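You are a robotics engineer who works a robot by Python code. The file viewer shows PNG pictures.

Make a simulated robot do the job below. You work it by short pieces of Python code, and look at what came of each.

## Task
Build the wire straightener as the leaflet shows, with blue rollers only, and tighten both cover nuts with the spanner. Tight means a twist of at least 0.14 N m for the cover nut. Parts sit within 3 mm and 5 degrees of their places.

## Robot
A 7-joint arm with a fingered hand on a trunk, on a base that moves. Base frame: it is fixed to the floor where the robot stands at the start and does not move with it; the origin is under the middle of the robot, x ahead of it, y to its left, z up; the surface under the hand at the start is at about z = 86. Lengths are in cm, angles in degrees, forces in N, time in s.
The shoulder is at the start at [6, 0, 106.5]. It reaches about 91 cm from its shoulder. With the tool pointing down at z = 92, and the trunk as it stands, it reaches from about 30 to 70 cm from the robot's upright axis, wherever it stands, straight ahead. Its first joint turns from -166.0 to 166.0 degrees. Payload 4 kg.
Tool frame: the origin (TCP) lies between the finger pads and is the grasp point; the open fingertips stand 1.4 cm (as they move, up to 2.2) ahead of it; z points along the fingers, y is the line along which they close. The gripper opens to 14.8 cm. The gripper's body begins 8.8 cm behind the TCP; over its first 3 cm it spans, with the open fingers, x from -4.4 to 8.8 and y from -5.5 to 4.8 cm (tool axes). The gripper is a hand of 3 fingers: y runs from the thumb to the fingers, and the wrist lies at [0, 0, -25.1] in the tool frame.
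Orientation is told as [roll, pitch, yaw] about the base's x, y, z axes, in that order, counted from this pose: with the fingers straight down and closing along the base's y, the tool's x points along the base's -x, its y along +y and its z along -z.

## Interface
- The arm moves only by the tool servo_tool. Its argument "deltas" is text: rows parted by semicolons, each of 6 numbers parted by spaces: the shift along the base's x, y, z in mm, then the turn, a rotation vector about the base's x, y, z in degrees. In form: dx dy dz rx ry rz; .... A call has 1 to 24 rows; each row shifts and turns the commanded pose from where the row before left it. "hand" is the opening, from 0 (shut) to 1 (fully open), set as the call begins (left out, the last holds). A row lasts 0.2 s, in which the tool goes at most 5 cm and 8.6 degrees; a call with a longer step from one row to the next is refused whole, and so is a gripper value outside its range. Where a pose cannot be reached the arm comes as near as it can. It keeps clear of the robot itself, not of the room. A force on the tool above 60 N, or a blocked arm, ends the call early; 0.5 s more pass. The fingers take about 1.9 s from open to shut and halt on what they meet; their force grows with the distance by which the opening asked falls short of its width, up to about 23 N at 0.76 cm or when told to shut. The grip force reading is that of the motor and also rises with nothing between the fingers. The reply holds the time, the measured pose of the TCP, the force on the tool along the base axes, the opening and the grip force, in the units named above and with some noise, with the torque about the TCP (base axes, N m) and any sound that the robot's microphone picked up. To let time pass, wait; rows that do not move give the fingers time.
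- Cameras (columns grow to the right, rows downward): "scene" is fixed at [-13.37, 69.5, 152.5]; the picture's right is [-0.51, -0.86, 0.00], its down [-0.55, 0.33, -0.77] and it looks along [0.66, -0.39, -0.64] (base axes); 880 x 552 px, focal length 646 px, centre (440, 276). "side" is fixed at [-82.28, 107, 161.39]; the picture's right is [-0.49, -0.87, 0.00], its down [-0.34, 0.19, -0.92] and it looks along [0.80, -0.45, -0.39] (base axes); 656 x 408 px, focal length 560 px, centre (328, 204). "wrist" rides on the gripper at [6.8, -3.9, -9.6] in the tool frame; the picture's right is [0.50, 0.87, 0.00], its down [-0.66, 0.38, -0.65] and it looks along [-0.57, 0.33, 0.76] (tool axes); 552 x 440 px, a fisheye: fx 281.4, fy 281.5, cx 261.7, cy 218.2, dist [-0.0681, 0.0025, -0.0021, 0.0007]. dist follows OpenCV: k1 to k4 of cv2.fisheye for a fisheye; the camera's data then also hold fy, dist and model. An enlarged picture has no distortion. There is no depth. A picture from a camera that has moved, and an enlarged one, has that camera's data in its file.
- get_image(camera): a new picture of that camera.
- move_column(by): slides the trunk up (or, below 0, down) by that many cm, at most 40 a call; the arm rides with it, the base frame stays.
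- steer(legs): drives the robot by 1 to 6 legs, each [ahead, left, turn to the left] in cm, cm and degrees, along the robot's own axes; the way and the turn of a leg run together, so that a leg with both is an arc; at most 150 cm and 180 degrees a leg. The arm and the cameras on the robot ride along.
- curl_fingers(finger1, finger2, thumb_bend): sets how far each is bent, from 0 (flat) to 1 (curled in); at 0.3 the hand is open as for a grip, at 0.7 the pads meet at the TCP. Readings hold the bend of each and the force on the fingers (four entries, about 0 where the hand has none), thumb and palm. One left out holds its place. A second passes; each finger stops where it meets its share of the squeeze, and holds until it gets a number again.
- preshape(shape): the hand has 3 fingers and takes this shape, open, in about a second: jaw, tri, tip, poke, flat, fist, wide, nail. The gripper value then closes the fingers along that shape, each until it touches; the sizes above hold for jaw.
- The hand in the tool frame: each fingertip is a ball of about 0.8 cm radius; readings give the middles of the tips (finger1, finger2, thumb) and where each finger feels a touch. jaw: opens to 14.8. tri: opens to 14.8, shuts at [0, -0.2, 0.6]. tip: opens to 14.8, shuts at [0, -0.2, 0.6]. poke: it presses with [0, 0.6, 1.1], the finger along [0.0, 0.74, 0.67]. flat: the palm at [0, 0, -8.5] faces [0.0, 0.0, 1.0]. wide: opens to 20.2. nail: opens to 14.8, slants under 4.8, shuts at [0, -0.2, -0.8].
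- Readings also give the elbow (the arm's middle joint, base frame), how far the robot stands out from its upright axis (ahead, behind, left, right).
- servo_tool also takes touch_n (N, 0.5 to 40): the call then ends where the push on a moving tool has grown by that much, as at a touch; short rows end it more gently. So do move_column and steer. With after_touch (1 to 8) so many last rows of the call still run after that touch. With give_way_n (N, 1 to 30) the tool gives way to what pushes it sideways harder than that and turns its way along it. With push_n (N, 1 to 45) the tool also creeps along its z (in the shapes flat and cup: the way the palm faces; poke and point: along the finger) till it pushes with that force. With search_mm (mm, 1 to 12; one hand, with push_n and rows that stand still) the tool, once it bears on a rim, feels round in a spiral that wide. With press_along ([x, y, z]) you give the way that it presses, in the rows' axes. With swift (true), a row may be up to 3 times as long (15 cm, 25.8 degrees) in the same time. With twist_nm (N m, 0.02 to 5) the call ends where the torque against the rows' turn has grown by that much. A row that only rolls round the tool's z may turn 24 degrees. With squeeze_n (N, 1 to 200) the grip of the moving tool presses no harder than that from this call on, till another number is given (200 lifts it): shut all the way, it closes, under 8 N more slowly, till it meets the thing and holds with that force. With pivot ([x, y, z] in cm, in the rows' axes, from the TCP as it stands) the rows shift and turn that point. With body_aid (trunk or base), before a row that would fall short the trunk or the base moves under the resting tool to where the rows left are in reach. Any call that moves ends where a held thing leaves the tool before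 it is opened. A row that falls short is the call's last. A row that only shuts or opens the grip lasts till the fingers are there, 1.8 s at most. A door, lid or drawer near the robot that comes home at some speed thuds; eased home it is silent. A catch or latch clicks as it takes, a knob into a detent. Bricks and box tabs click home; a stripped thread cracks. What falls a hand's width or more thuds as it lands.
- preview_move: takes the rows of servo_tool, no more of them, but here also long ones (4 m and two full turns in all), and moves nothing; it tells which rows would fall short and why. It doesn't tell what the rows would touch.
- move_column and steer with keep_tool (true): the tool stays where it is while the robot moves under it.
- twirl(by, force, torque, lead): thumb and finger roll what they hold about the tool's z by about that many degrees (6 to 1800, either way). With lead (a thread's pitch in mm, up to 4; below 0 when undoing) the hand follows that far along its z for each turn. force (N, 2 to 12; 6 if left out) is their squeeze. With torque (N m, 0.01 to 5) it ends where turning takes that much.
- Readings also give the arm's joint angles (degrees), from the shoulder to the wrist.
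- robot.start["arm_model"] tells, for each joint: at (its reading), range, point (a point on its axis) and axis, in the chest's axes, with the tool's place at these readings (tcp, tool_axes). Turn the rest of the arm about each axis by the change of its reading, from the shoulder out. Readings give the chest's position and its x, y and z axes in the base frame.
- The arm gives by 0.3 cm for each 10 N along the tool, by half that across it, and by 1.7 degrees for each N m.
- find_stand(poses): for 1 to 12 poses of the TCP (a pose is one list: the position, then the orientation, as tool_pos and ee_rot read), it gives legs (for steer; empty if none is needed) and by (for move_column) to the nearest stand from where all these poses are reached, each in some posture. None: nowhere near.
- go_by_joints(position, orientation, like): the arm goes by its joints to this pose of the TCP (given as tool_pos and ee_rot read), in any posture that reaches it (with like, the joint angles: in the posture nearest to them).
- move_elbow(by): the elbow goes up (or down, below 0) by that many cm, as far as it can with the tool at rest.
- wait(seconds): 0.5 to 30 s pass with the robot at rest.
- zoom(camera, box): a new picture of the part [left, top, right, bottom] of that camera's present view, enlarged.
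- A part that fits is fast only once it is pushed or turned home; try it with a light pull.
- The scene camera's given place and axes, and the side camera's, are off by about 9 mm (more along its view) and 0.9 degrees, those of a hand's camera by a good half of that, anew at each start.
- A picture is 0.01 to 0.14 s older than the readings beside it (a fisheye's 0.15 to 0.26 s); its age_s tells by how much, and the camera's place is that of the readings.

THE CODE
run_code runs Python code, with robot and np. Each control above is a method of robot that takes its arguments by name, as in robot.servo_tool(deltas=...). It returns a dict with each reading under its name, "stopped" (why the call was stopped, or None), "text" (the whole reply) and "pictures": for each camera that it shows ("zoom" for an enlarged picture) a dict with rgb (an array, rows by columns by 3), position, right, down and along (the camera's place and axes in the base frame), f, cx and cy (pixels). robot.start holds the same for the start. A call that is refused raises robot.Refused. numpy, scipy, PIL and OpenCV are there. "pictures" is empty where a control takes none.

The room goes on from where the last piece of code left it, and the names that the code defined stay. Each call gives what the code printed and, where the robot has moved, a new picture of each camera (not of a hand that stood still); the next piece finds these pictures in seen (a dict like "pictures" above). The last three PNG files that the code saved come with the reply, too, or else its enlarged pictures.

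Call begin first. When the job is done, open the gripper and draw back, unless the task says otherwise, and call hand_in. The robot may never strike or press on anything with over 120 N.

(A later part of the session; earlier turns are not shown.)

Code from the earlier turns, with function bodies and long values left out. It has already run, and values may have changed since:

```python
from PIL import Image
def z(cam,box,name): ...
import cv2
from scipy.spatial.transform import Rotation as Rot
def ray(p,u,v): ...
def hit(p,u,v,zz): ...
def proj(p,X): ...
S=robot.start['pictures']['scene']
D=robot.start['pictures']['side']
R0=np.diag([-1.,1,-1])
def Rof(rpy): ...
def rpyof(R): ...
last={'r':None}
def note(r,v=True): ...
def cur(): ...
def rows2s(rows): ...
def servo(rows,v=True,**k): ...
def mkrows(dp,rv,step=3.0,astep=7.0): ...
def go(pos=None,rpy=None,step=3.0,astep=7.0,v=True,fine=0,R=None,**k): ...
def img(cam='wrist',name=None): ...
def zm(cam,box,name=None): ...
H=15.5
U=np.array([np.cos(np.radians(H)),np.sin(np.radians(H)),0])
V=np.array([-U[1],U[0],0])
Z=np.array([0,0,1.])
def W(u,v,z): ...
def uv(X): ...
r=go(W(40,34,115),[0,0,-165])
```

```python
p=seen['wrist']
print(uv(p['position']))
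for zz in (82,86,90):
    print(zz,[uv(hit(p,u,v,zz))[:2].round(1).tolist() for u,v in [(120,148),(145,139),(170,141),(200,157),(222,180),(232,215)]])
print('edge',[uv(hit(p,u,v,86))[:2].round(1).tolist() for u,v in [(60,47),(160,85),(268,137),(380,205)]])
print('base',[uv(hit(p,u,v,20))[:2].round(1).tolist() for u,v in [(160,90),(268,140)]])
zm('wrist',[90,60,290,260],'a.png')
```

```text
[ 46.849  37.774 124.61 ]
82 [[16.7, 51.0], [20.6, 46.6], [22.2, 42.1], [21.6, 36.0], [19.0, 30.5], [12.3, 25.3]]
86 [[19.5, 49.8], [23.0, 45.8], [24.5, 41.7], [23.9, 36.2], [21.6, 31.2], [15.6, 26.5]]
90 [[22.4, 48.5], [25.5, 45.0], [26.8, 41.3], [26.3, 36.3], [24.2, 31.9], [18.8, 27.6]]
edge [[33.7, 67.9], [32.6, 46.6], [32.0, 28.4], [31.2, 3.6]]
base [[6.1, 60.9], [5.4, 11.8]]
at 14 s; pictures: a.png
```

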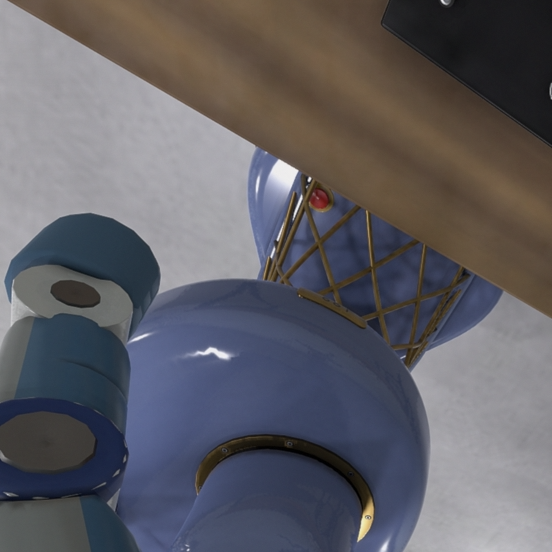

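```python
r=note(robot.steer(legs=[[5,0,0]])); print(r['robot x, y, heading'],uv(r['chest position']))
go(W(38,38,112),[0,0,-165])
robot.wait(seconds=0.5)
p=zm('wrist',[90,60,290,260],'a.png'); print({a:b for a,b in p.items() if a!='rgb'})
```

```text
t 15.2 pos [34.26, 44.73, 115.07] rot [0.1, -0.2, -165.1] F [-0.8, -0.3, -0.1] T [-0.01, 0.0, 0.0] gap 14.79 gf 0.0 
[-4.16, 34.31, 15.0] [  5.16   33.987 106.49 ]
t 16.3 pos [26.47, 46.71, 112.07] rot [0.2, -0.1, -165.1] F [0.0, -0.3, 0.0] T [-0.02, 0.01, 0.01] gap 14.79 gf 0.0 
{'position': array([ 32.02,  52.25, 121.55]), 'right': array([ 0.704, -0.71 ,  0.001]), 'down': array([-0.536, -0.53 ,  0.657]), 'along': array([-0.466, -0.463, -0.754]), 'f': 553.9, 'cx': 487.1, 'cy': 450.8, 'age_s': 0.16}
at 17 s; pictures: scene, wrist, side, a.png
```

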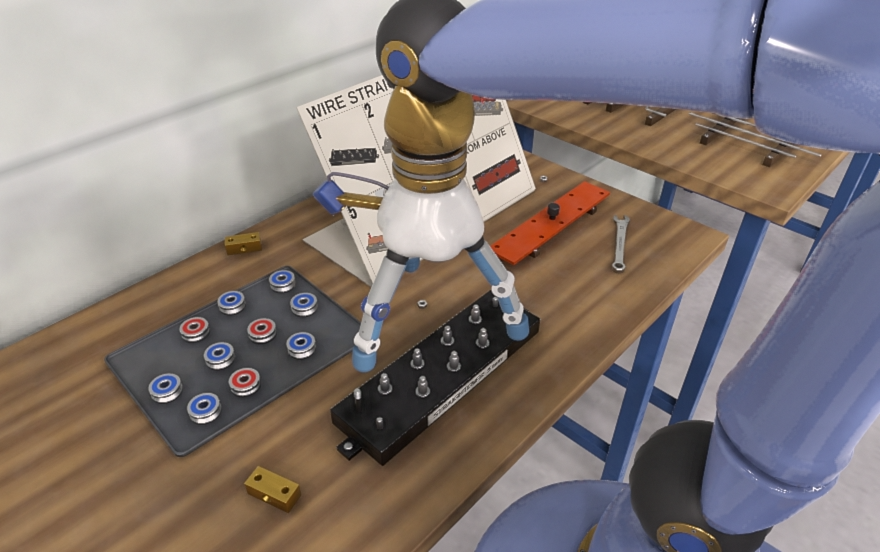

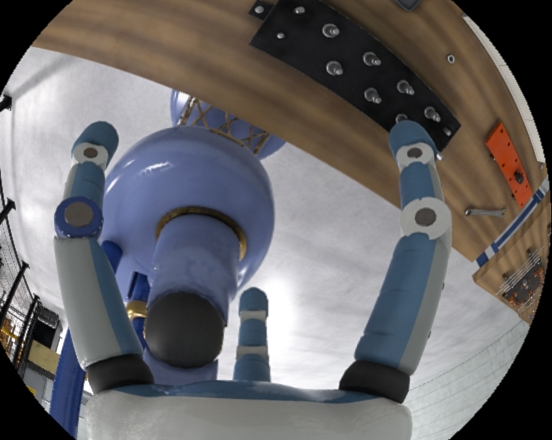

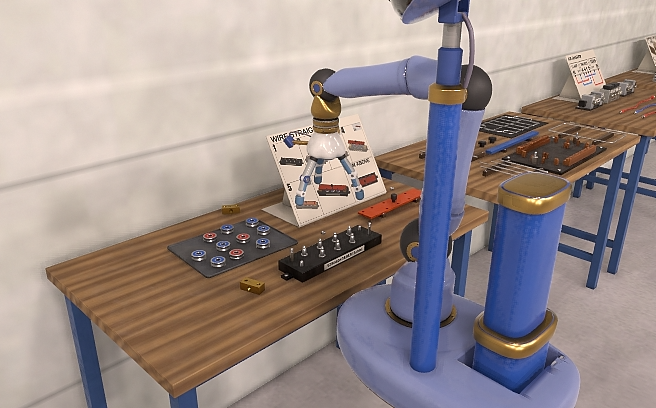

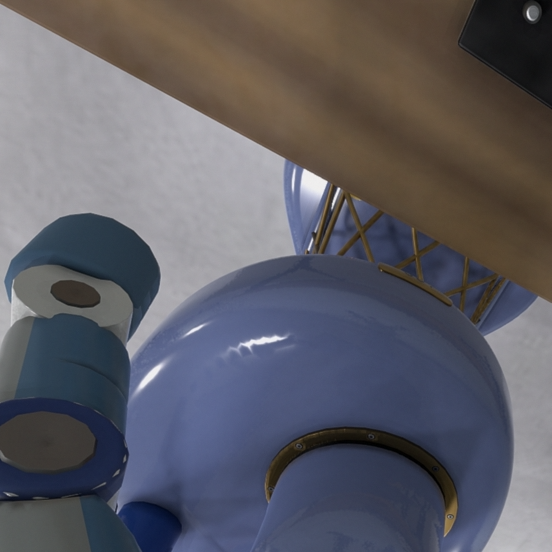

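```python
for zz in (78,82,86):
    print(zz,[uv(hit(p,u,v,zz))[:2].round(1).tolist() for u,v in [(230,273),(310,254),(380,265),(450,305),(500,370)]])
print('edge',[uv(hit(p,u,v,86))[:2].round(1).tolist() for u,v in [(10,10),(285,157),(540,295)]])
r=note(robot.preshape(shape='flat')); print(r['text'])
```

```text
78 [[18.3, 50.9], [23.0, 45.7], [24.9, 40.5], [24.5, 34.0], [21.0, 27.0]]
82 [[20.7, 50.1], [25.0, 45.3], [26.7, 40.6], [26.4, 34.7], [23.1, 28.4]]
86 [[23.1, 49.2], [27.0, 45.0], [28.5, 40.7], [28.2, 35.4], [25.3, 29.7]]
edge [[31.7, 61.9], [31.8, 48.0], [31.9, 30.4]]
t 17.7 pos [26.48, 46.71, 112.1] rot [0.1, -0.2, -165.1] F [-0.3, -0.4, 0.1] T [0.0, -0.03, -0.02] gap 0.0 gf 0.0 
t: 17.7
tool_pos: [26.48, 46.71, 112.1]
ee_rot: [0.1, -0.2, -165.1]
force: [-0.3, -0.4, 0.1]
ft_torque: [0.0, -0.03, -0.02]
finger_gap: 0.0
gripper_force: 0.0
shape: flat
bend: [0.58, 0.58, 0.8]
finger forces: [0.1, 0.0, 0.0, 0.0, 0.0, 0.1]
fingertips: [[1.85, 1.5, 1.61], [-2.02, 1.05, 1.6], [-0.02, 3.19, -0.88]]
joint angles: [-16.9, -15.0, -6.3, 116.4, -1.7, 78.8, 101.3]
elbow: [-2.47, 32.74, 139.9]
trunk travel left (down, up): [-50.0, 9.0]
robot x, y, heading: [-4.18, 34.3, 15.0]
stands out: [42.4, 33.7, 33.9, 32.6]
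chest position: [-4.12, 34.13, 106.49]
chest axes: [[0.966, 0.2587, 0.0], [-0.2587, 0.966, -0.0001], [0.0, 0.0001, 1.0]]
at 18 s; pictures: scene, wrist, side
```

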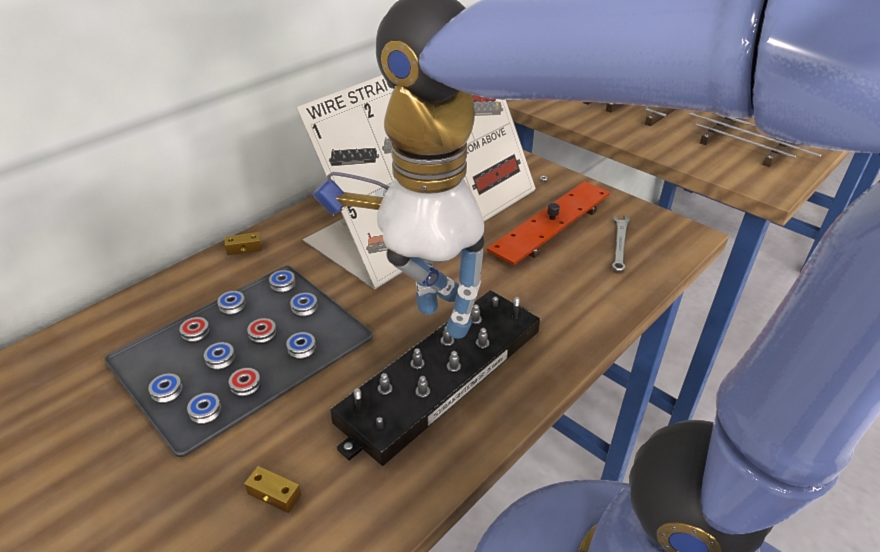

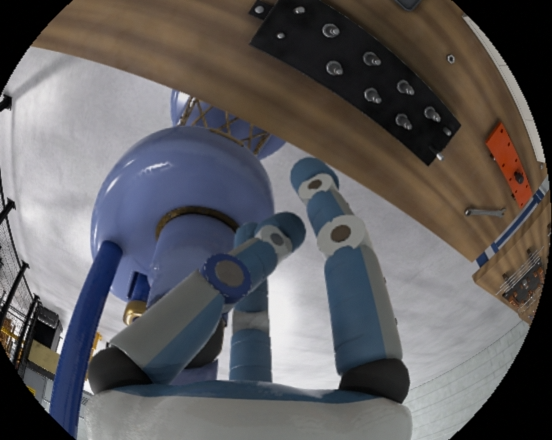

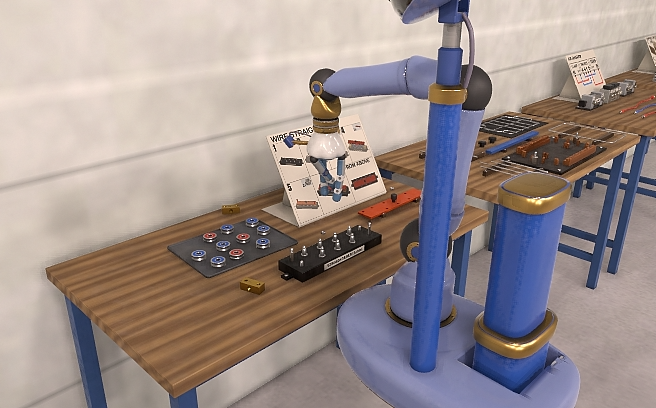

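```python
note(robot.preshape(shape='tri'))
VIEWS=[]
def zoomat(X,half,name=None,cam='wrist',ref=None):
    c=proj(ref,X)
    return zm(cam,[c[0]-half,c[1]-half,c[0]+half,c[1]+half],name)
def still(t=0.5): return note(robot.wait(seconds=t),False)
def view(tag):
    r=still(0.6); p=img('wrist')
    d=dict(tag=tag,p=p,r=r,z=[]); VIEWS.append(d); return d
go(W(50,42,106),[0,0,-104.5])
for i,(u,v,zz,yaw) in enumerate([(70,50,101,-104.5),(72,46,100,-150),(73,44,101,-194.5)]):
    go(W(u,v,zz),[0,0,yaw],astep=6)
    d=view('tray'); Image.fromarray(d['p']['rgb']).save('v%d.png'%i)
print(last['r']['joint angles'])
```

```text
t 18.6 pos [26.48, 46.71, 112.09] rot [0.1, -0.2, -165.1] F [0.6, 0.0, -0.4] T [0.0, -0.03, -0.02] gap 14.3 gf 0.0 
t 20.9 pos [36.79, 53.78, 105.98] rot [-0.3, 0.3, -104.3] F [-0.3, -0.1, 0.3] T [0.04, 0.04, 0.02] gap 14.65 gf 0.0 
t 23.0 pos [53.89, 66.99, 101.0] rot [-0.1, 0.0, -104.5] F [-0.3, -0.4, -0.1] T [0.0, -0.02, 0.02] gap 14.65 gf 0.0 
t 25.6 pos [57.39, 63.56, 100.0] rot [0.2, 0.1, -150.5] F [1.1, -0.8, 0.9] T [-0.03, 0.0, 0.01] gap 14.65 gf 0.1 
t 28.2 pos [58.62, 61.64, 100.99] rot [0.0, -0.2, 165.4] F [0.5, 0.1, -0.1] T [0.01, -0.02, -0.02] gap 14.65 gf 0.1 
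[-14.4, 58.4, -18.6, 30.4, 16.0, 92.6, 124.4]
at 29 s; pictures: scene, wrist, side, v0.png, v1.png, v2.png
```

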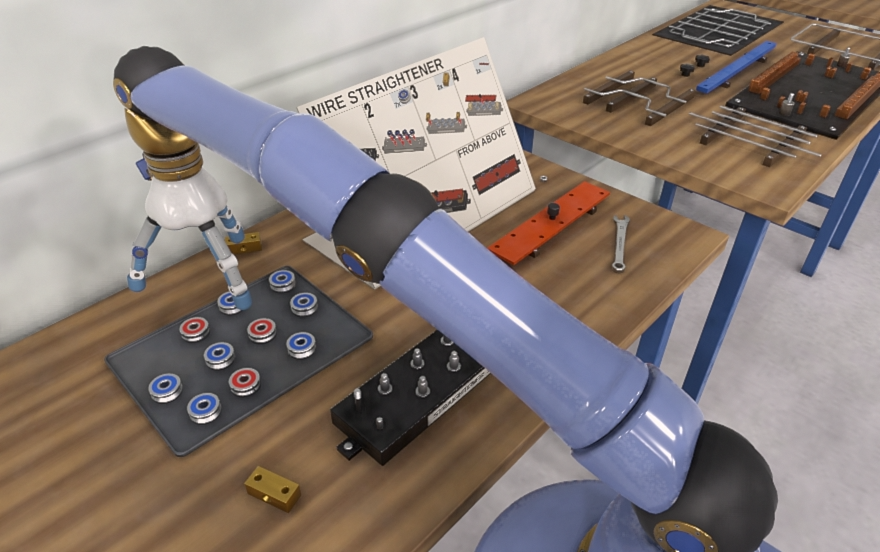

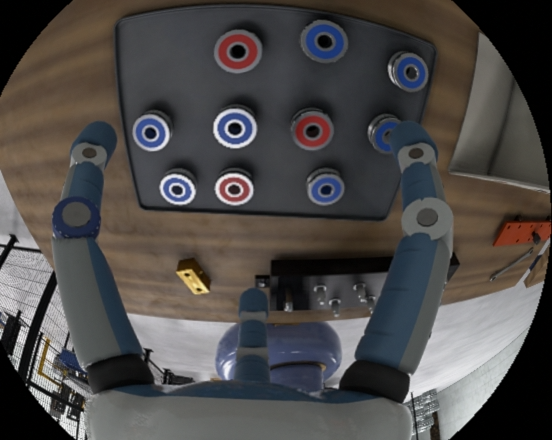

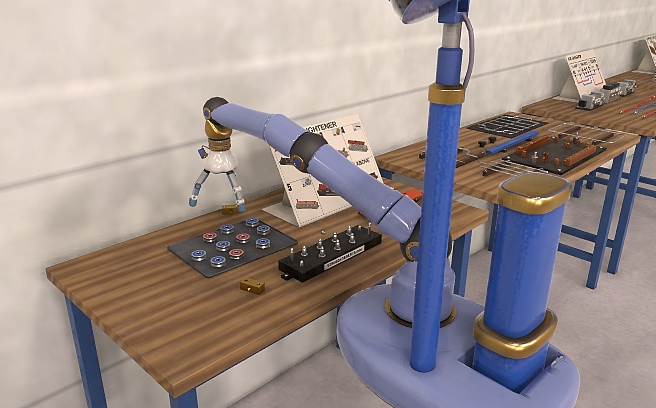

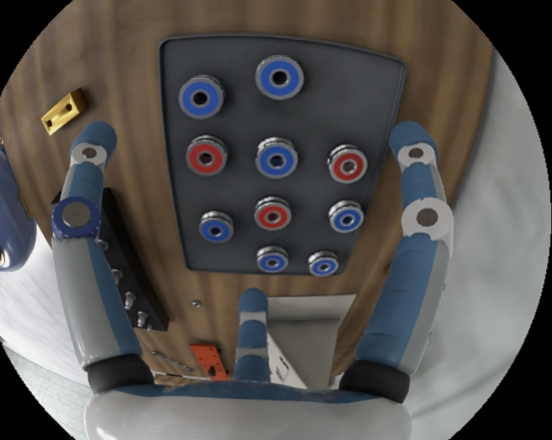

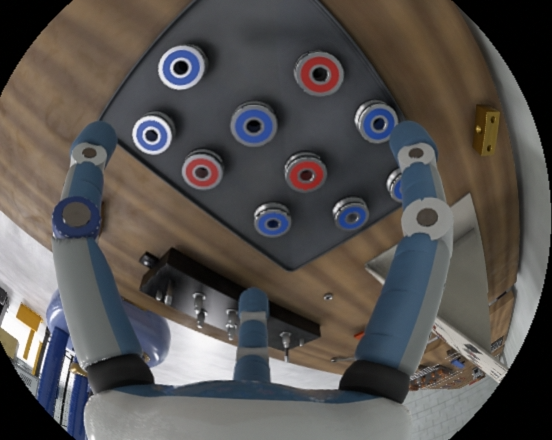

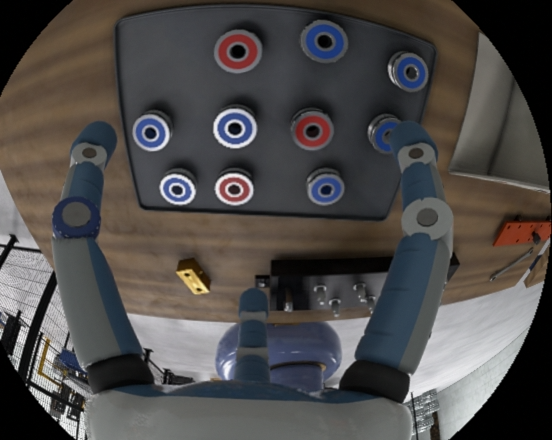

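```python
def addz(d,boxes):
    for b in boxes: d['z'].append(zm('wrist',b))
BX=[[120,10,270,160],[250,10,400,160],[120,130,270,280],[250,130,400,280]]
addz(VIEWS[-1],BX)
for i,(u,v,zz,rpy) in enumerate([(70,46,95,[0,0,-170]),(70,50,95,[0,0,-104.5]),(68,48,103,[0,0,-60]),(65,44,101,[0,0,-14.5]),(68,44,95,[0,0,-14.5]),(68,40,101,[0,0,35]),(69,39,101,[0,0,75]),(69,43,95,[0,0,75])]):
    go(W(u,v,zz),rpy,astep=6)
    d=view('tray'); addz(d,BX)
Image.fromarray(np.vstack([np.hstack([VIEWS[i]['p']['rgb'] for i in (3,4,5,6)]),np.hstack([VIEWS[i]['p']['rgb'] for i in (7,8,9,10)])])).save('a.png')
Image.fromarray(np.vstack([np.hstack([VIEWS[4]['z'][i]['rgb'] for i in (0,1)]),np.hstack([VIEWS[4]['z'][i]['rgb'] for i in (2,3)])])).save('b.png')
print(last['r']['joint angles'])
```

```text
t 30.3 pos [54.85, 63.16, 94.97] rot [0.2, -0.1, -170.2] F [0.1, -0.4, 0.1] T [-0.01, 0.01, -0.02] gap 14.65 gf 0.1 
t 33.6 pos [54.38, 66.97, 95.08] rot [0.0, -0.1, -104.2] F [-0.7, 0.4, -0.4] T [0.02, 0.0, 0.0] gap 14.65 gf 0.1 
t 36.2 pos [52.66, 64.37, 103.03] rot [-0.1, 0.2, -60.1] F [-0.4, -0.8, -0.3] T [0.02, 0.0, 0.0] gap 14.65 gf 0.1 
t 38.8 pos [50.96, 59.66, 100.96] rot [-0.2, 0.0, -14.5] F [-0.9, 0.3, 0.0] T [0.03, 0.0, -0.03] gap 14.65 gf 0.0 
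t 40.4 pos [53.74, 60.43, 94.84] rot [-0.1, 0.0, -14.7] F [-0.2, 0.1, -0.3] T [-0.01, -0.03, 0.01] gap 14.65 gf 0.1 
t 43.2 pos [54.89, 56.94, 101.1] rot [0.1, -0.2, 35.5] F [-1.0, 0.0, 0.3] T [0.0, 0.0, -0.03] gap 14.65 gf 0.1 
t 45.5 pos [56.07, 55.89, 101.21] rot [-0.1, 0.0, 74.9] F [0.4, 0.4, 0.1] T [0.01, 0.0, 0.02] gap 14.65 gf 0.0 
t 47.1 pos [54.97, 59.82, 94.82] rot [0.0, 0.1, 75.3] F [-0.3, -0.2, 0.0] T [0.02, -0.02, -0.01] gap 14.65 gf 0.1 
[6.0, 49.2, 30.2, 63.4, -23.5, 73.2, -128.2]
at 48 s; pictures: scene, wrist, side, b.png
```

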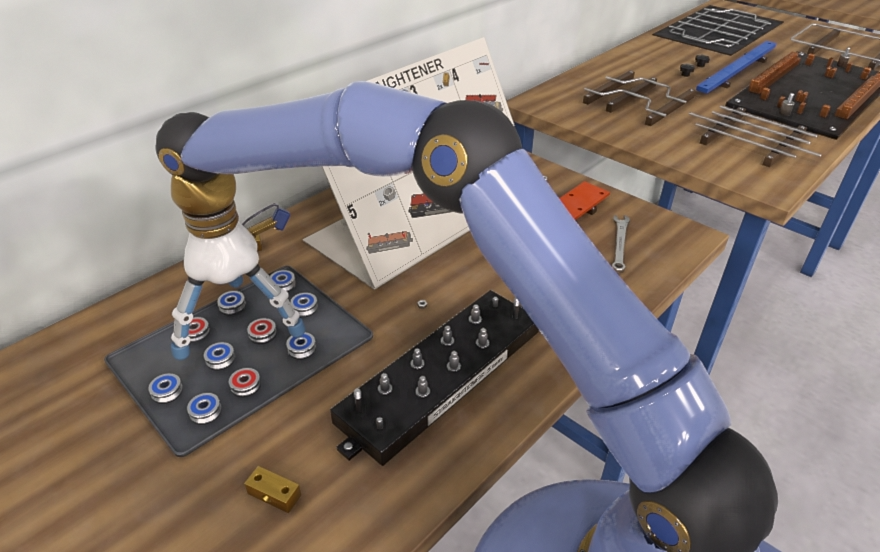

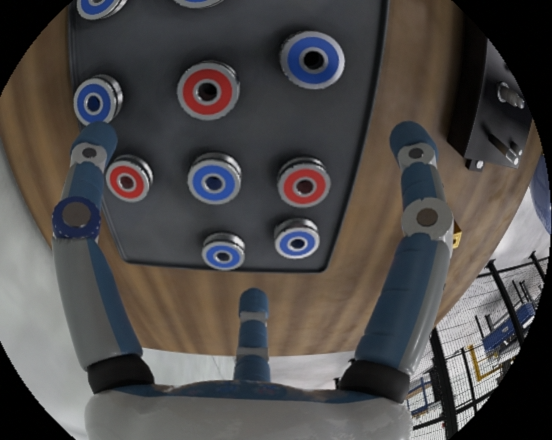

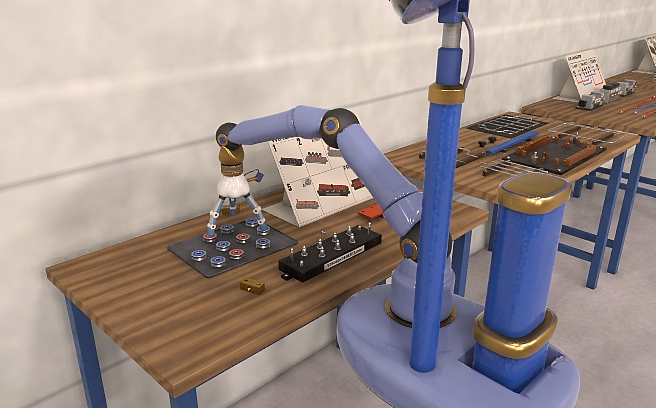

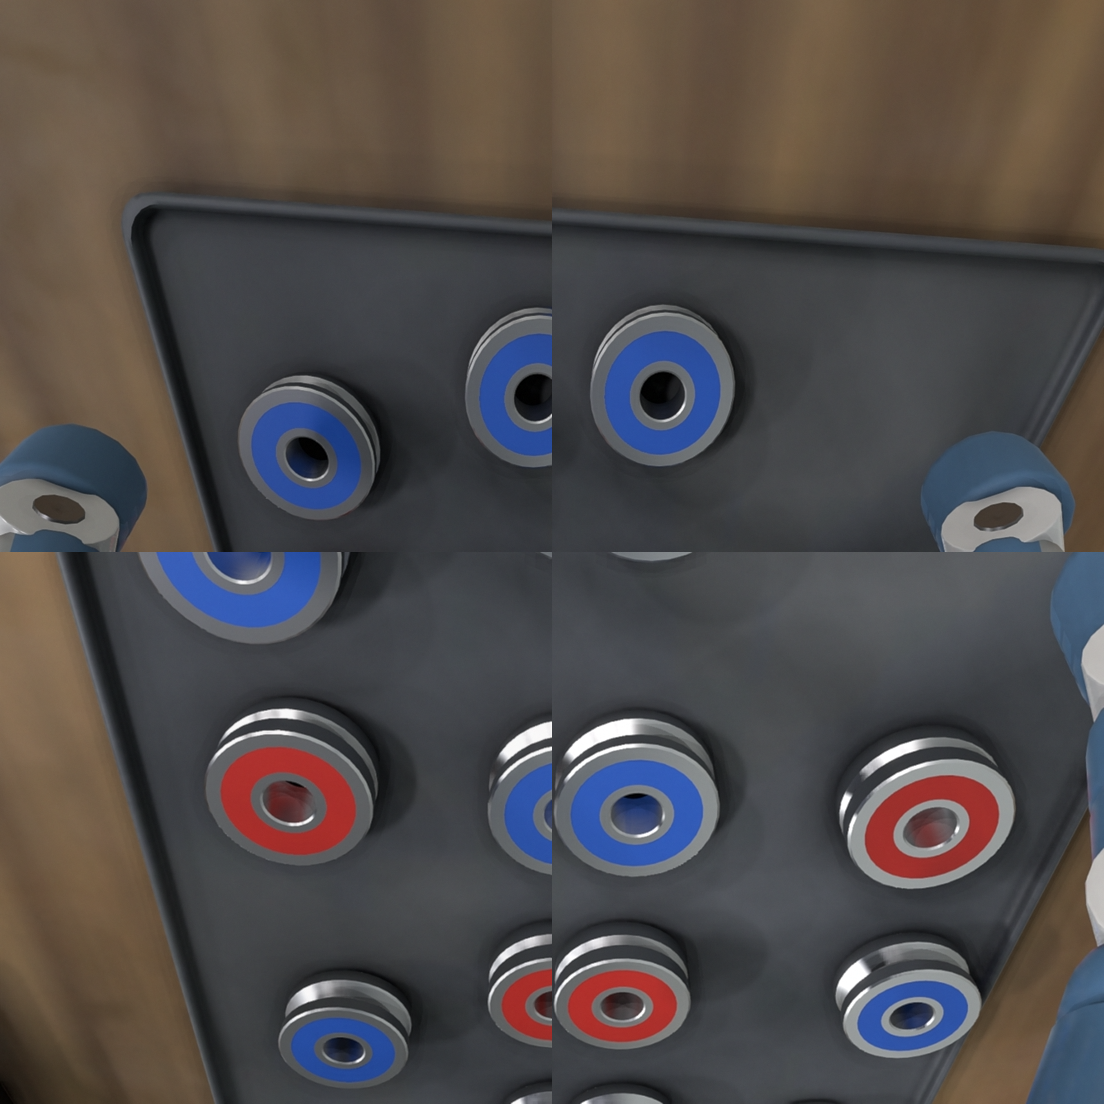

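```python
from scipy.optimize import least_squares
def camdirs(p,pts):
    pts=np.atleast_2d(np.asarray(pts,float))
    if p.get('model')=='fisheye':
        x=(pts[:,0]-p['cx'])/p['f']; y=(pts[:,1]-p['cy'])/p['fy']
        td=np.hypot(x,y); th=td.copy(); k=p['dist']
        for i in range(12):
            f=th*(1+k[0]*th**2+k[1]*th**4+k[2]*th**6+k[3]*th**8)-td
            th-=f/(1+3*k[0]*th**2+5*k[1]*th**4+7*k[2]*th**6+9*k[3]*th**8)
        s=np.sin(th)/np.maximum(td,1e-9)
        d=np.c_[x*s,y*s,np.cos(th)]
    else:
        d=np.c_[(pts[:,0]-p['cx'])/p['f'],(pts[:,1]-p['cy'])/p['f'],np.ones(len(pts))]
    return d/np.linalg.norm(d,axis=1)[:,None]
def camR(p):
    M=np.c_[p['right'],p['down'],p['along']]; a,_,b=np.linalg.svd(M); return a@b
def rings(p,minarea=150,col=None):
    im=p['rgb'].astype(np.float32); im=cv2.GaussianBlur(im,(0,0),0.7)
    r,g,b=im[...,0],im[...,1],im[...,2]
    out=[]
    for name,m in (('b',(b-g>38)&(b-r>65)),('r',(r-g>65)&(r-b>65))):
        if col and name!=col: continue
        cs,hh=cv2.findContours(m.astype(np.uint8),cv2.RETR_EXTERNAL,cv2.CHAIN_APPROX_NONE)
        for c in cs:
            if cv2.contourArea(c)<minarea: continue
            c=c[:,0,:].astype(float)
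            if c.min()<2 or c[:,0].max()>m.shape[1]-3 or c[:,1].max()>m.shape[0]-3: continue
            e=cv2.fitEllipse(c.astype(np.float32))
            if abs(cv2.contourArea(c.astype(np.float32))/(np.pi*e[1][0]*e[1][1]/4)-1)>0.02: continue
            cc=np.array(e[0]); n=c-cc; n/=np.linalg.norm(n,axis=1)[:,None]
            out.append((name,c+0.5*n+0.5))
    return out
ROL0=np.array([hit(S,u,v,88) for u,v in [(164,385),(203,405),(218,352),(300,342),(303,301),(281,278),(231,299),(193,326),(261,327),(244,378)]])
OBS=[]
for vi,d in enumerate(VIEWS):
    for p in d['z']:
        for name,c in rings(p,1500):
            X=hit(p,*c.mean(0),88); j=np.argmin(np.linalg.norm(ROL0-X,axis=1))
            if np.linalg.norm(ROL0[j]-X)<2.5:
                OBS.append((vi,j,p['position'],camR(p),camdirs(p,c[::max(1,len(c)//40)])))
print(len(OBS))
def circ(P):
    A=np.c_[2*P[:,:2],np.ones(len(P))]; s=np.linalg.lstsq(A,(P[:,:2]**2).sum(1),rcond=None)[0]
    return s[:2],np.sqrt(s[2]+s[:2]@s[:2])
def res(x,full=False):
    dR=Rot.from_rotvec(x[3:6],degrees=True).as_matrix(); out=[]
    for vi,j,c,Rm,dd in OBS:
        o=c+Rm@x[:3]; D_=dd@(Rm@dR).T
        P=o+D_*((x[6]-o[2])/D_[:,2])[:,None]
        cc,rr=circ(P)
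        out.append(np.r_[cc-x[8+2*j:10+2*j],(rr-x[7])*2])
    return np.array(out) if full else np.concatenate(out)
x0=np.r_[np.zeros(6),88,1.6,ROL0[:,:2].ravel()]
sol=least_squares(res,x0,loss='soft_l1',f_scale=0.05)
x=sol.x; print(x[:8]); E=res(x,True); print('rms',E.std(0))
for vi in range(len(VIEWS)):
    m=[i for i,o in enumerate(OBS) if o[0]==vi]
    if m: print(vi,len(m),E[m].mean(0),E[m].std(0))
print(np.array([uv(np.r_[q,x[6]]) for q in x[8:].reshape(-1,2)]))
print(np.sqrt(np.diag(np.linalg.inv(sol.jac.T@sol.jac)))[:8]*E.std())
```

```text
30
[ 0.393  0.371 -2.268 -0.165  0.413 -0.465 88.937  1.608]
rms [0.016 0.022 0.038]
2 9 [-0.003 -0.01  -0.042] [0.016 0.021 0.042]
3 7 [-0.009 -0.007 -0.002] [0.009 0.011 0.013]
4 8 [-0.     0.017  0.026] [0.012 0.021 0.016]
9 2 [ 0.009 -0.001 -0.01 ] [0.009 0.001 0.014]
10 4 [0.021 0.005 0.022] [0.015 0.025 0.017]
[[71.98  54.06  88.937]
 [65.107 52.258 88.937]
 [72.031 45.761 88.937]
 [65.306 36.398 88.937]
 [72.195 30.687 88.937]
 [79.264 29.691 88.937]
 [80.67  38.276 88.937]
 [79.354 45.41  88.937]
 [71.94  38.616 88.937]
 [65.135 46.062 88.937]]
[0.05  1.863 2.131 0.076 0.145 0.171 2.843 0.006]
at 48 s; pictures: none, as the robot has not moved
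```

```python
print(np.array([uv(q) for q in ROL0]))
for vi,d in enumerate(VIEWS):
    L=[]
    for p in d['z']:
        for name,c in rings(p,1500): L.append((name,uv(hit(p,*c.mean(0),88))[:2].round(1).tolist()))
    print(vi,L)
Image.fromarray(np.vstack([np.hstack([VIEWS[6]['z'][i]['rgb'] for i in (0,1)]),np.hstack([VIEWS[6]['z'][i]['rgb'] for i in (2,3)])])).save('b.png')
```

```text
[[70.04  55.212 88.   ]
 [63.439 53.435 88.   ]
 [70.164 47.184 88.   ]
 [63.602 38.255 88.   ]
 [70.219 32.759 88.   ]
 [77.038 31.861 88.   ]
 [78.382 39.954 88.   ]
 [77.252 46.906 88.   ]
 [70.052 40.295 88.   ]
 [63.559 47.349 88.   ]]
0 []
1 []
2 [('b', [71.4, 46.1]), ('b', [71.5, 54.1]), ('r', [78.4, 45.7]), ('b', [78.2, 30.7]), ('b', [79.6, 38.9]), ('r', [71.2, 39.3]), ('b', [64.9, 52.4]), ('r', [64.8, 46.5]), ('b', [64.9, 37.3])]
3 [('b', [71.3, 53.8]), ('b', [71.2, 45.9]), ('r', [78.1, 45.6]), ('b', [64.7, 52.1]), ('r', [64.7, 46.3]), ('b', [64.8, 37.2]), ('r', [71.0, 39.2])]
4 [('b', [65.0, 51.7]), ('b', [71.5, 53.3]), ('b', [65.0, 36.7]), ('r', [64.9, 45.8]), ('b', [79.5, 38.4]), ('b', [71.4, 45.5]), ('r', [71.3, 38.8]), ('r', [78.3, 45.1])]
5 [('b', [65.2, 51.4]), ('r', [65.2, 45.4]), ('b', [71.8, 53.0]), ('b', [65.3, 51.4]), ('b', [78.5, 29.6]), ('b', [71.7, 30.7]), ('b', [65.2, 36.2]), ('r', [71.6, 38.2]), ('b', [79.9, 37.8]), ('b', [71.7, 45.1]), ('r', [78.7, 44.6])]
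6 [('b', [65.8, 36.2]), ('b', [65.8, 51.3]), ('r', [65.7, 45.4]), ('b', [80.4, 37.7]), ('b', [79.0, 29.6]), ('b', [72.3, 30.6]), ('r', [72.1, 38.2]), ('b', [72.4, 52.9]), ('b', [72.3, 45.0]), ('r', [79.3, 44.6])]
7 [('b', [65.8, 36.4]), ('b', [65.8, 51.4]), ('r', [65.7, 45.5]), ('b', [80.3, 38.0]), ('r', [72.0, 38.4]), ('b', [72.3, 53.0]), ('b', [72.2, 45.2]), ('r', [79.1, 44.8])]
8 [('b', [66.0, 36.8]), ('b', [72.5, 31.2]), ('r', [72.3, 38.8]), ('b', [80.7, 38.4]), ('r', [79.5, 45.2]), ('b', [72.6, 53.6]), ('b', [66.0, 51.9]), ('r', [65.9, 46.0])]
9 [('b', [80.6, 38.8]), ('b', [72.5, 31.7]), ('b', [79.2, 30.6]), ('r', [72.3, 39.3]), ('b', [66.0, 37.2]), ('b', [72.6, 53.9]), ('b', [72.5, 46.0]), ('r', [79.5, 45.6]), ('b', [66.0, 52.3]), ('r', [66.0, 46.4])]
10 [('r', [72.2, 39.3]), ('b', [65.9, 37.3]), ('b', [72.4, 54.0]), ('b', [72.4, 46.1]), ('b', [65.9, 52.3]), ('r', [65.9, 46.5])]
at 48 s; pictures: b.png
```

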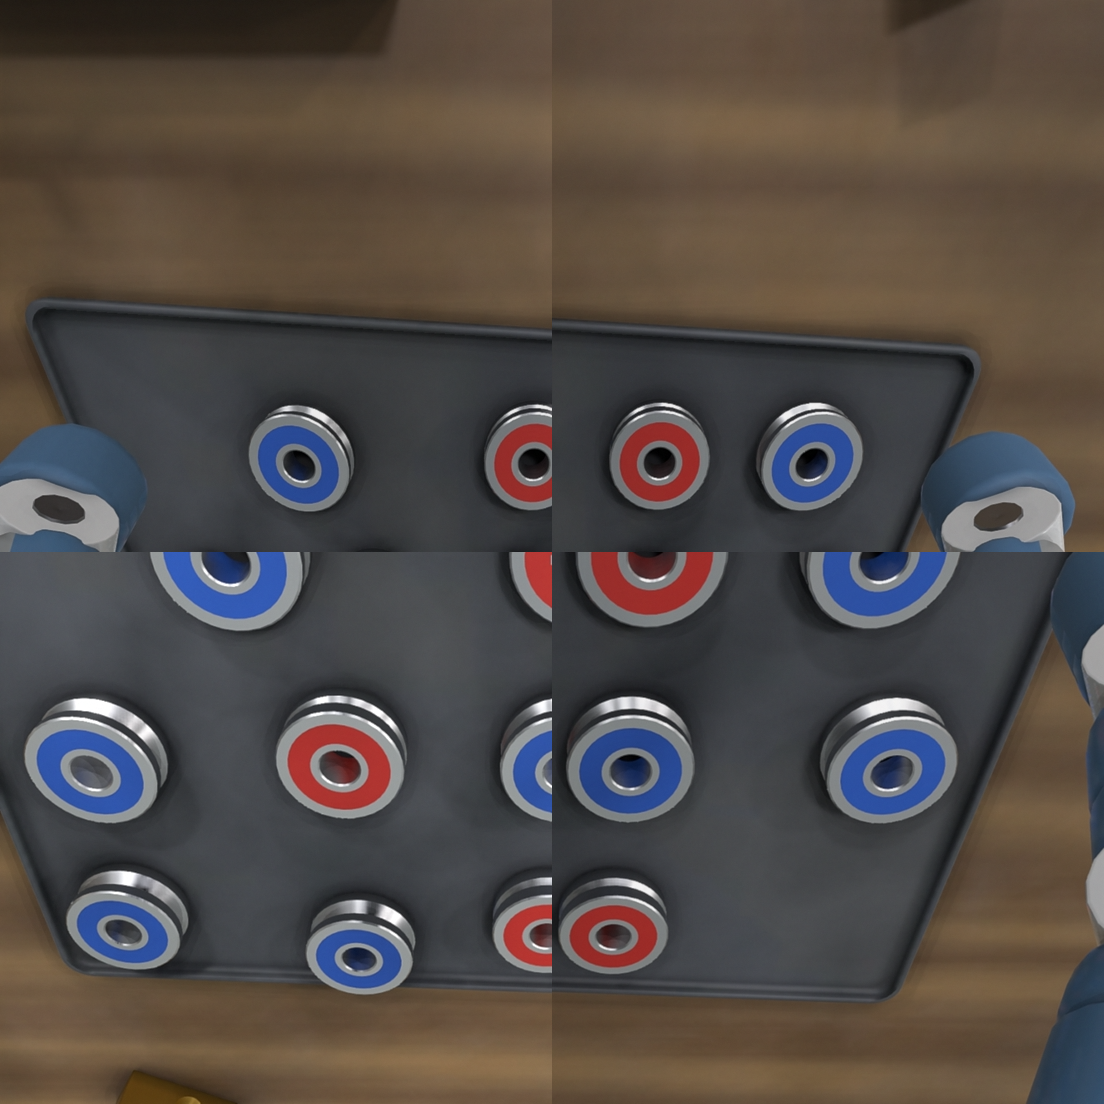

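```python
def Rt(yaw,tu=0,tv=0):
    # tool with given yaw, then leaned: tu degrees tips the fingers toward +U, tv toward +V
    return Rot.from_rotvec(-tu*V+tv*U,degrees=True).as_matrix()@Rof([0,0,yaw])
for (u,v,zz,yaw,tu,tv) in [(68,43,101,30,20,0),(66,44,99,-14.5,-15,0),(66,48,99,-60,0,22),(68,46,99,-104.5,22,0),(68,50,99,-104.5,0,-18),(74,45,99,-170,25,0)]:
    go(W(u,v,zz),R=Rt(yaw,tu,tv),astep=6)
    d=view('tray'); addz(d,BX)
ROL0=np.array([W(*q,88) for q in [(72,53.6),(65.3,51.9),(72,45.7),(65.3,36.8),(72,31),(78.8,30.1),(80.1,38.4),(79,45.2),(71.8,38.8),(65.3,46)]])
def gather():
    OBS=[]
    for vi,d in enumerate(VIEWS):
        if d['tag']!='tray': continue
        for p in d['z']:
            for name,c in rings(p,1500):
                X=hit(p,*c.mean(0),88); j=np.argmin(np.linalg.norm(ROL0-X,axis=1))
                if np.linalg.norm(ROL0[j]-X)<2.5:
                    OBS.append((vi,j,p['position'],camR(p),camdirs(p,c[::max(1,len(c)//40)])))
    return OBS
OBS=gather(); print(len(OBS))
x0=np.r_[np.zeros(6),88,1.6,ROL0[:,:2].ravel()]
sol=least_squares(res,x0,loss='soft_l1',f_scale=0.05)
x=sol.x; print(x[:8]); E=res(x,True); print('rms',E.std(0))
for vi in range(len(VIEWS)):
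    m=[i for i,o in enumerate(OBS) if o[0]==vi]
    if m: print(vi,len(m),E[m].mean(0),E[m].std(0))
print(np.array([uv(np.r_[q,x[6]]) for q in x[8:].reshape(-1,2)]))
print(np.sqrt(np.diag(np.linalg.inv(sol.jac.T@sol.jac)))[:8]*E.std())
```

```text
t 49.8 pos [54.07, 59.75, 101.18] rot [-5.1, -19.6, 30.9] F [0.1, -0.2, 0.2] T [0.02, 0.0, -0.03] gap 14.65 gf 0.0 
t 52.8 pos [51.88, 60.0, 99.08] rot [-8.0, 13.3, -15.9] F [0.0, 0.1, -0.3] T [0.01, -0.01, 0.03] gap 14.65 gf 0.1 
t 55.8 pos [50.84, 63.82, 98.99] rot [6.0, 21.2, -58.9] F [0.0, 0.0, 0.0] T [0.0, -0.02, -0.01] gap 14.65 gf 0.1 
t 58.6 pos [53.21, 62.48, 99.03] rot [19.2, 11.1, -102.6] F [0.6, -0.3, -0.8] T [0.0, 0.02, -0.05] gap 14.65 gf 0.0 
t 60.7 pos [52.22, 66.41, 98.8] rot [9.3, -16.0, -105.8] F [0.0, -1.2, -0.1] T [-0.03, -0.03, 0.01] gap 14.65 gf 0.0 
t 64.3 pos [59.27, 63.16, 99.08] rot [-2.8, 25.3, -170.7] F [-0.2, 0.1, -0.1] T [-0.04, -0.01, 0.0] gap 14.65 gf 0.0 
132
[ 0.326 -0.421 -1.076 -0.402  0.515 -0.117 87.91   1.581]
rms [0.059 0.066 0.027]
2 9 [-0.043 -0.075 -0.032] [0.009 0.021 0.043]
3 7 [-0.033 -0.057 -0.009] [0.018 0.021 0.018]
4 8 [0.042 0.021 0.026] [0.023 0.014 0.013]
5 11 [-0.072 -0.007 -0.003] [0.015 0.014 0.019]
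6 10 [ 0.051 -0.14   0.001] [0.029 0.006 0.012]
7 8 [-0.031 -0.019  0.005] [0.017 0.014 0.02 ]
8 8 [-0.087  0.005  0.011] [0.02  0.043 0.014]
9 10 [ 0.056  0.027 -0.009] [0.027 0.015 0.013]
10 6 [0.047 0.051 0.013] [0.014 0.033 0.017]
11 10 [-0.001  0.088 -0.006] [0.012 0.024 0.019]
12 7 [ 0.042 -0.008  0.005] [0.02  0.018 0.014]
13 6 [-0.01  -0.025  0.015] [0.02  0.006 0.012]
14 11 [0.082 0.037 0.005] [0.026 0.018 0.02 ]
15 11 [-0.071  0.095 -0.029] [0.048 0.031 0.045]
16 10 [ 0.018 -0.04  -0.001] [0.012 0.02  0.016]
[[71.962 53.924 87.91 ]
 [65.196 52.176 87.91 ]
 [71.967 45.752 87.91 ]
 [65.294 36.597 87.91 ]
 [72.036 30.926 87.91 ]
 [79.028 29.855 87.91 ]
 [80.428 38.31  87.91 ]
 [79.164 45.368 87.91 ]
 [71.814 38.725 87.91 ]
 [65.182 46.085 87.91 ]]
[0.039 0.042 0.049 0.068 0.092 0.087 0.051 0.005]
at 65 s; pictures: scene, wrist, side, 159_zoom.png, 160_zoom.png, 161_zoom.png
```

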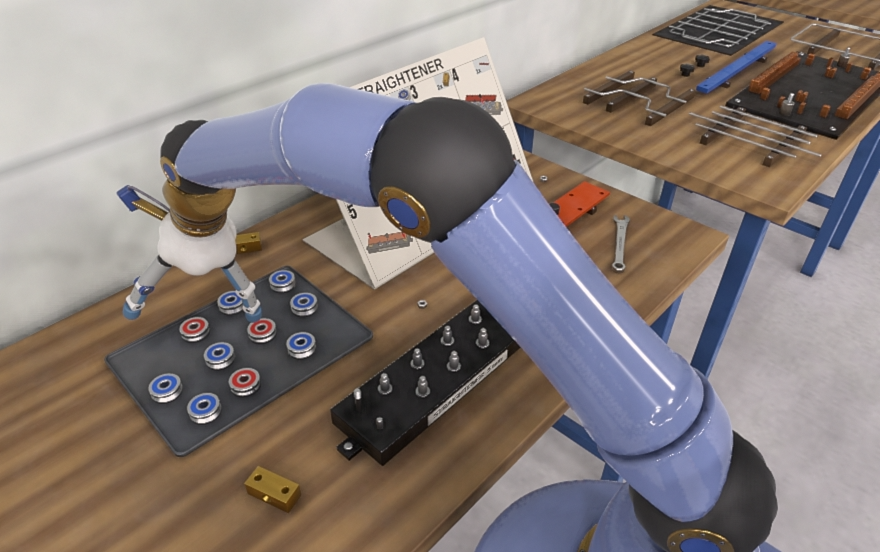

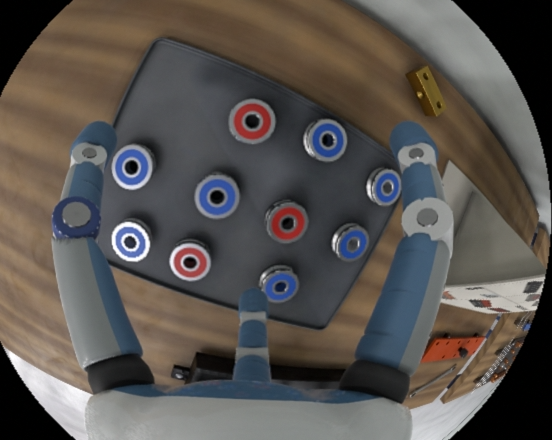

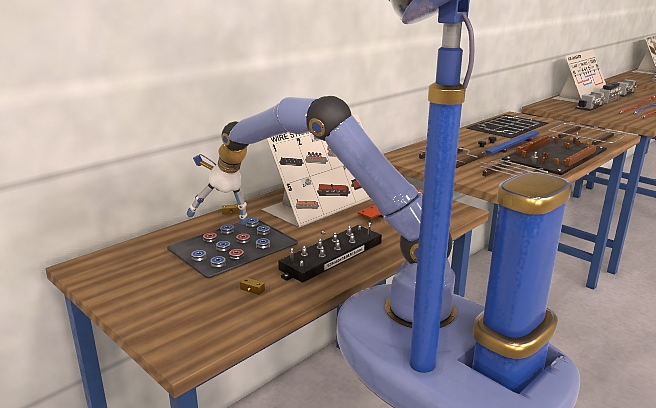

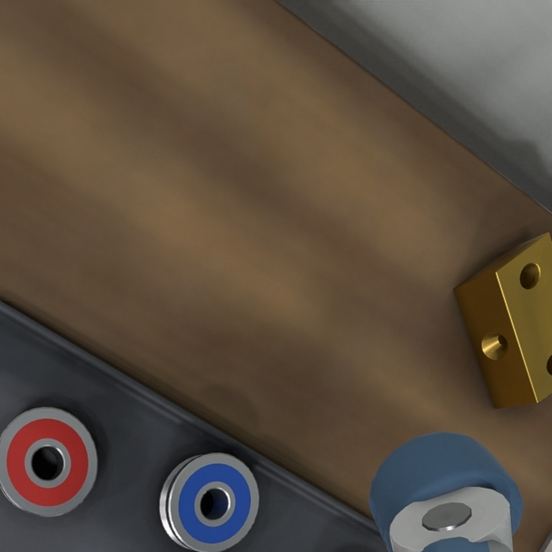

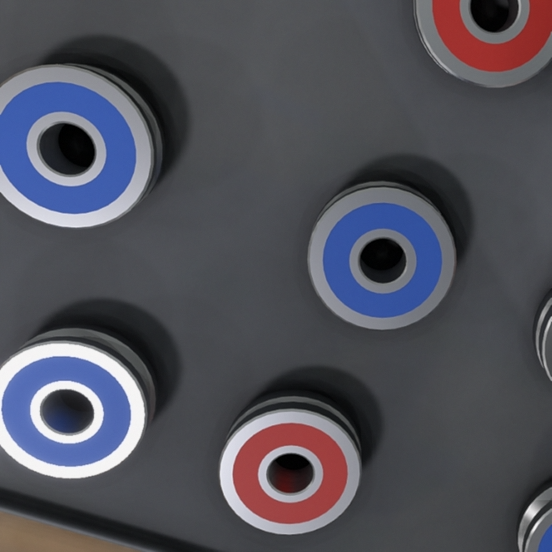

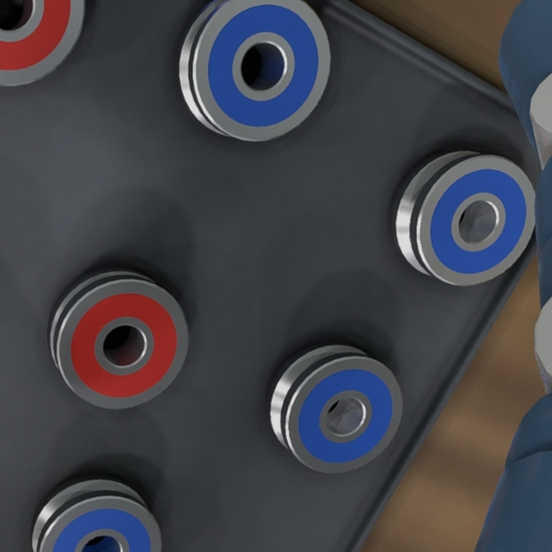

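```python
CAL=x[:6].copy(); ROL=np.array([np.r_[q,x[6]] for q in x[8:].reshape(-1,2)]); RB=x[7]
def fix(p):
    if p.get('fixed'): return p
    q=dict(p); Rm=camR(p); Rn=Rm@Rot.from_rotvec(CAL[3:6],degrees=True).as_matrix()
    q['position']=p['position']+Rm@CAL[:3]; q['right'],q['down'],q['along']=Rn.T; q['fixed']=True
    return q
def wz(X,half,ref,name=None):
    c=proj(fix(ref),X)
    l=min(max(c[0]-half,0),552-2*half); t=min(max(c[1]-half,0),440-2*half)
    return fix(zm('wrist',[l,t,l+2*half,t+2*half],name))
def mont(ps,name,nc=2):
    ims=[p['rgb'] if isinstance(p,dict) else p for p in ps]
    h=max(i.shape[0] for i in ims); w=max(i.shape[1] for i in ims); nr=(len(ims)+nc-1)//nc
    M=np.zeros((nr*h,nc*w,3),np.uint8)
    for k,i in enumerate(ims): M[k//nc*h:k//nc*h+i.shape[0],k%nc*w:k%nc*w+i.shape[1]]=i
    Image.fromarray(M).save(name)
go(W(55,40,104),R=Rt(-150),astep=6)
go(W(50,34,99),R=Rt(-194.5),astep=6)
d=view('base'); 
for q in [(47,40,90),(47,33,90),(47,25,90),(47,17,90)]: d['z'].append(wz(W(*q),70,d['p']))
mont(d['z'],'a.png')
```

```text
t 66.8 pos [42.31, 53.27, 103.84] rot [-0.1, 0.1, -150.0] F [-0.4, -0.4, -0.6] T [-0.02, 0.02, 0.01] gap 14.65 gf 0.0 
t 68.8 pos [38.98, 46.07, 99.25] rot [0.1, -0.5, 165.5] F [0.3, 0.2, -0.1] T [0.0, -0.02, 0.0] gap 14.65 gf 0.1
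at 69 s; pictures: scene, wrist, side, a.png
```

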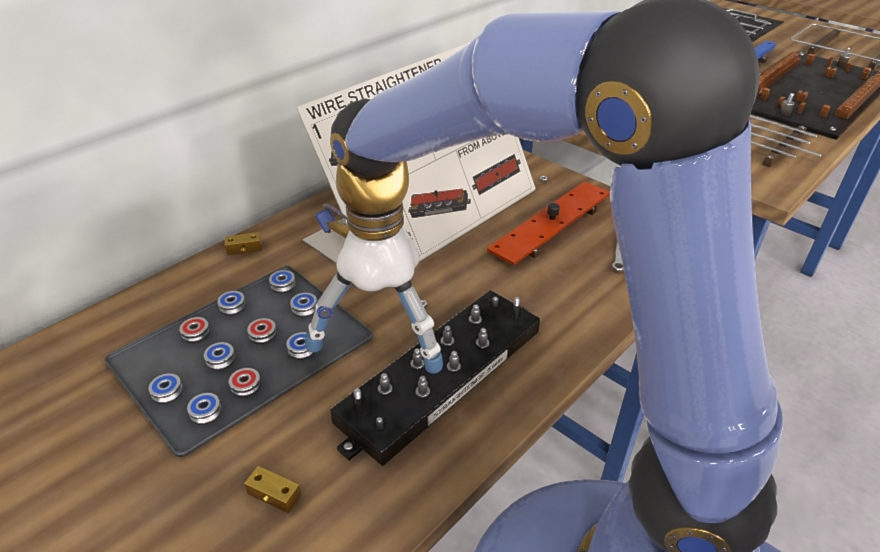

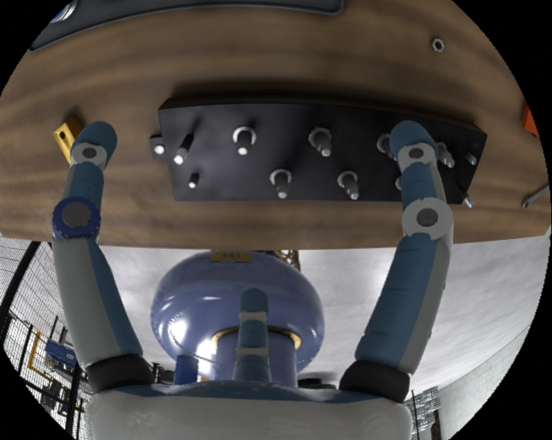

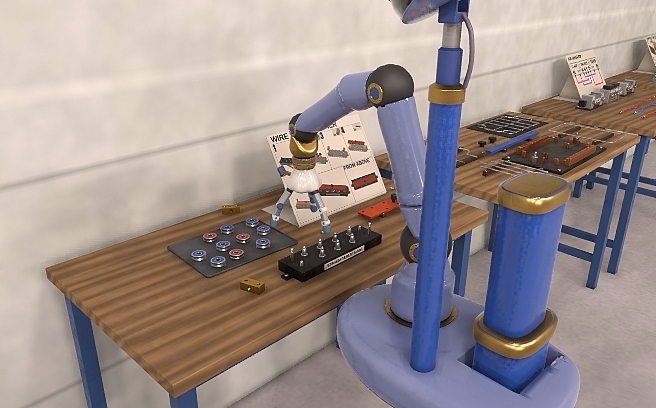

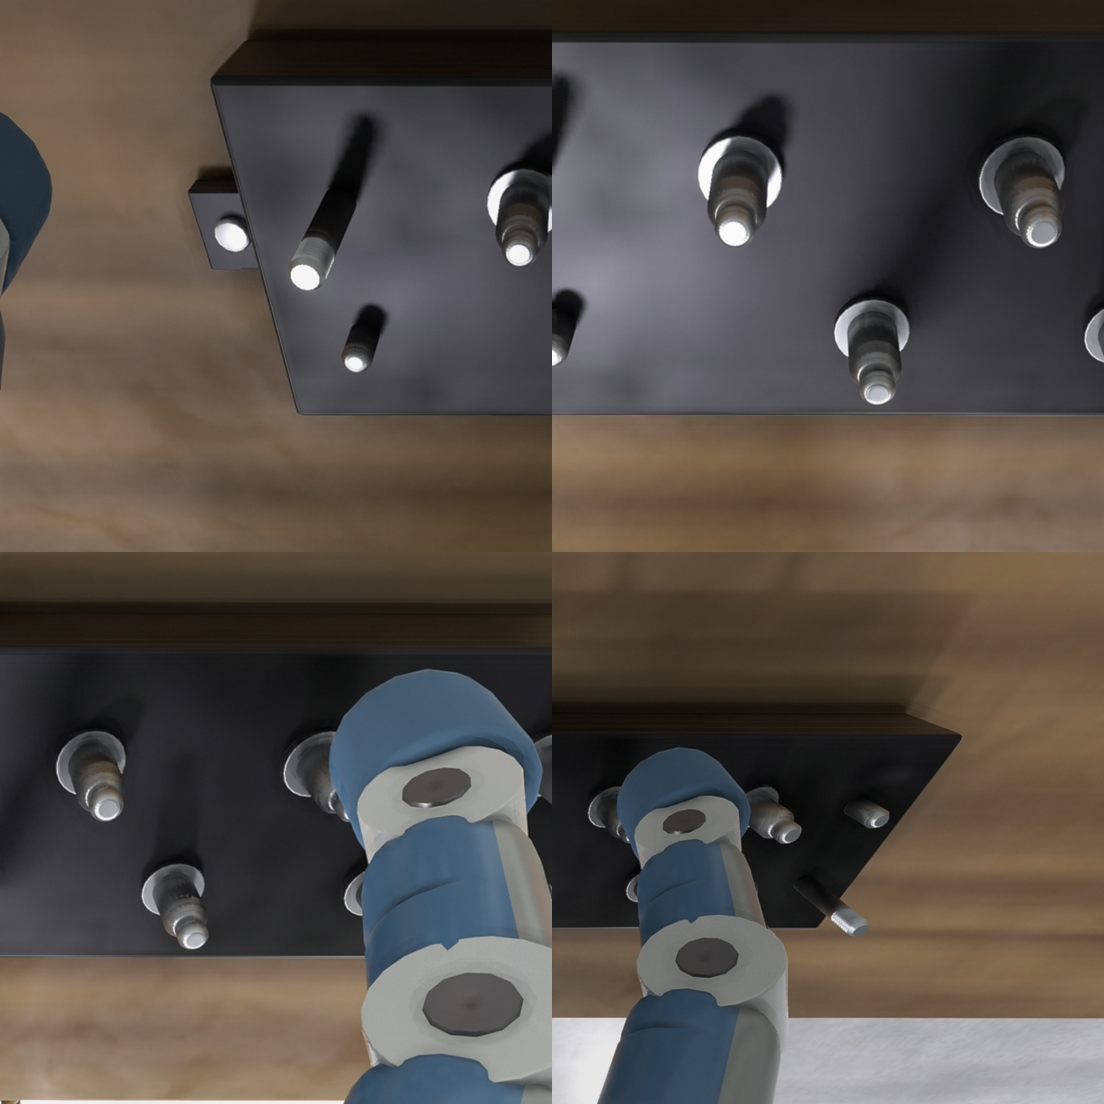

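```python
def bview(u,v,zz,R,pts,half=60):
    go(W(u,v,zz),R=R,astep=6)
    d=view('base')
    for q in pts: d['z'].append(wz(W(*q),half,d['p']))
    return d
d1=bview(50,20,99,Rt(-194.5),[(47.5,27,91),(47.5,20,91),(47.5,14,91)])
go(W(50,27,101),R=Rt(-104.5),astep=6)
d2=bview(46,20,99,Rt(-14.5),[(47.5,27,91),(47.5,20,91),(47.5,14,91)])
d3=bview(46,34,99,Rt(-14.5),[(47.5,40,91),(47.5,33,91),(47.5,27,91)])
mont(d1['z'],'a.png',3); mont(d2['z'],'b.png',3); mont(d3['z'],'c.png',3)
```

```text
t 70.8 pos [43.05, 32.69, 98.99] rot [-0.2, 0.1, 165.3] F [-0.8, 0.2, 0.3] T [-0.01, 0.0, 0.02] gap 14.65 gf 0.1 
t 74.8 pos [40.93, 39.42, 101.06] rot [0.2, -0.3, -104.5] F [-0.7, -0.1, -0.4] T [0.0, 0.0, -0.02] gap 14.65 gf 0.0 
t 78.5 pos [38.75, 31.58, 98.98] rot [-0.1, 0.5, -14.5] F [-1.1, 1.3, 0.1] T [0.0, 0.05, -0.01] gap 14.65 gf 0.1 
t 80.5 pos [35.33, 44.89, 98.9] rot [-0.3, -0.3, -14.3] F [-0.4, -0.3, 0.1] T [0.02, 0.01, 0.0] gap 14.65 gf 0.2
at 81 s; pictures: scene, wrist, side, a.png, b.png, c.png
```

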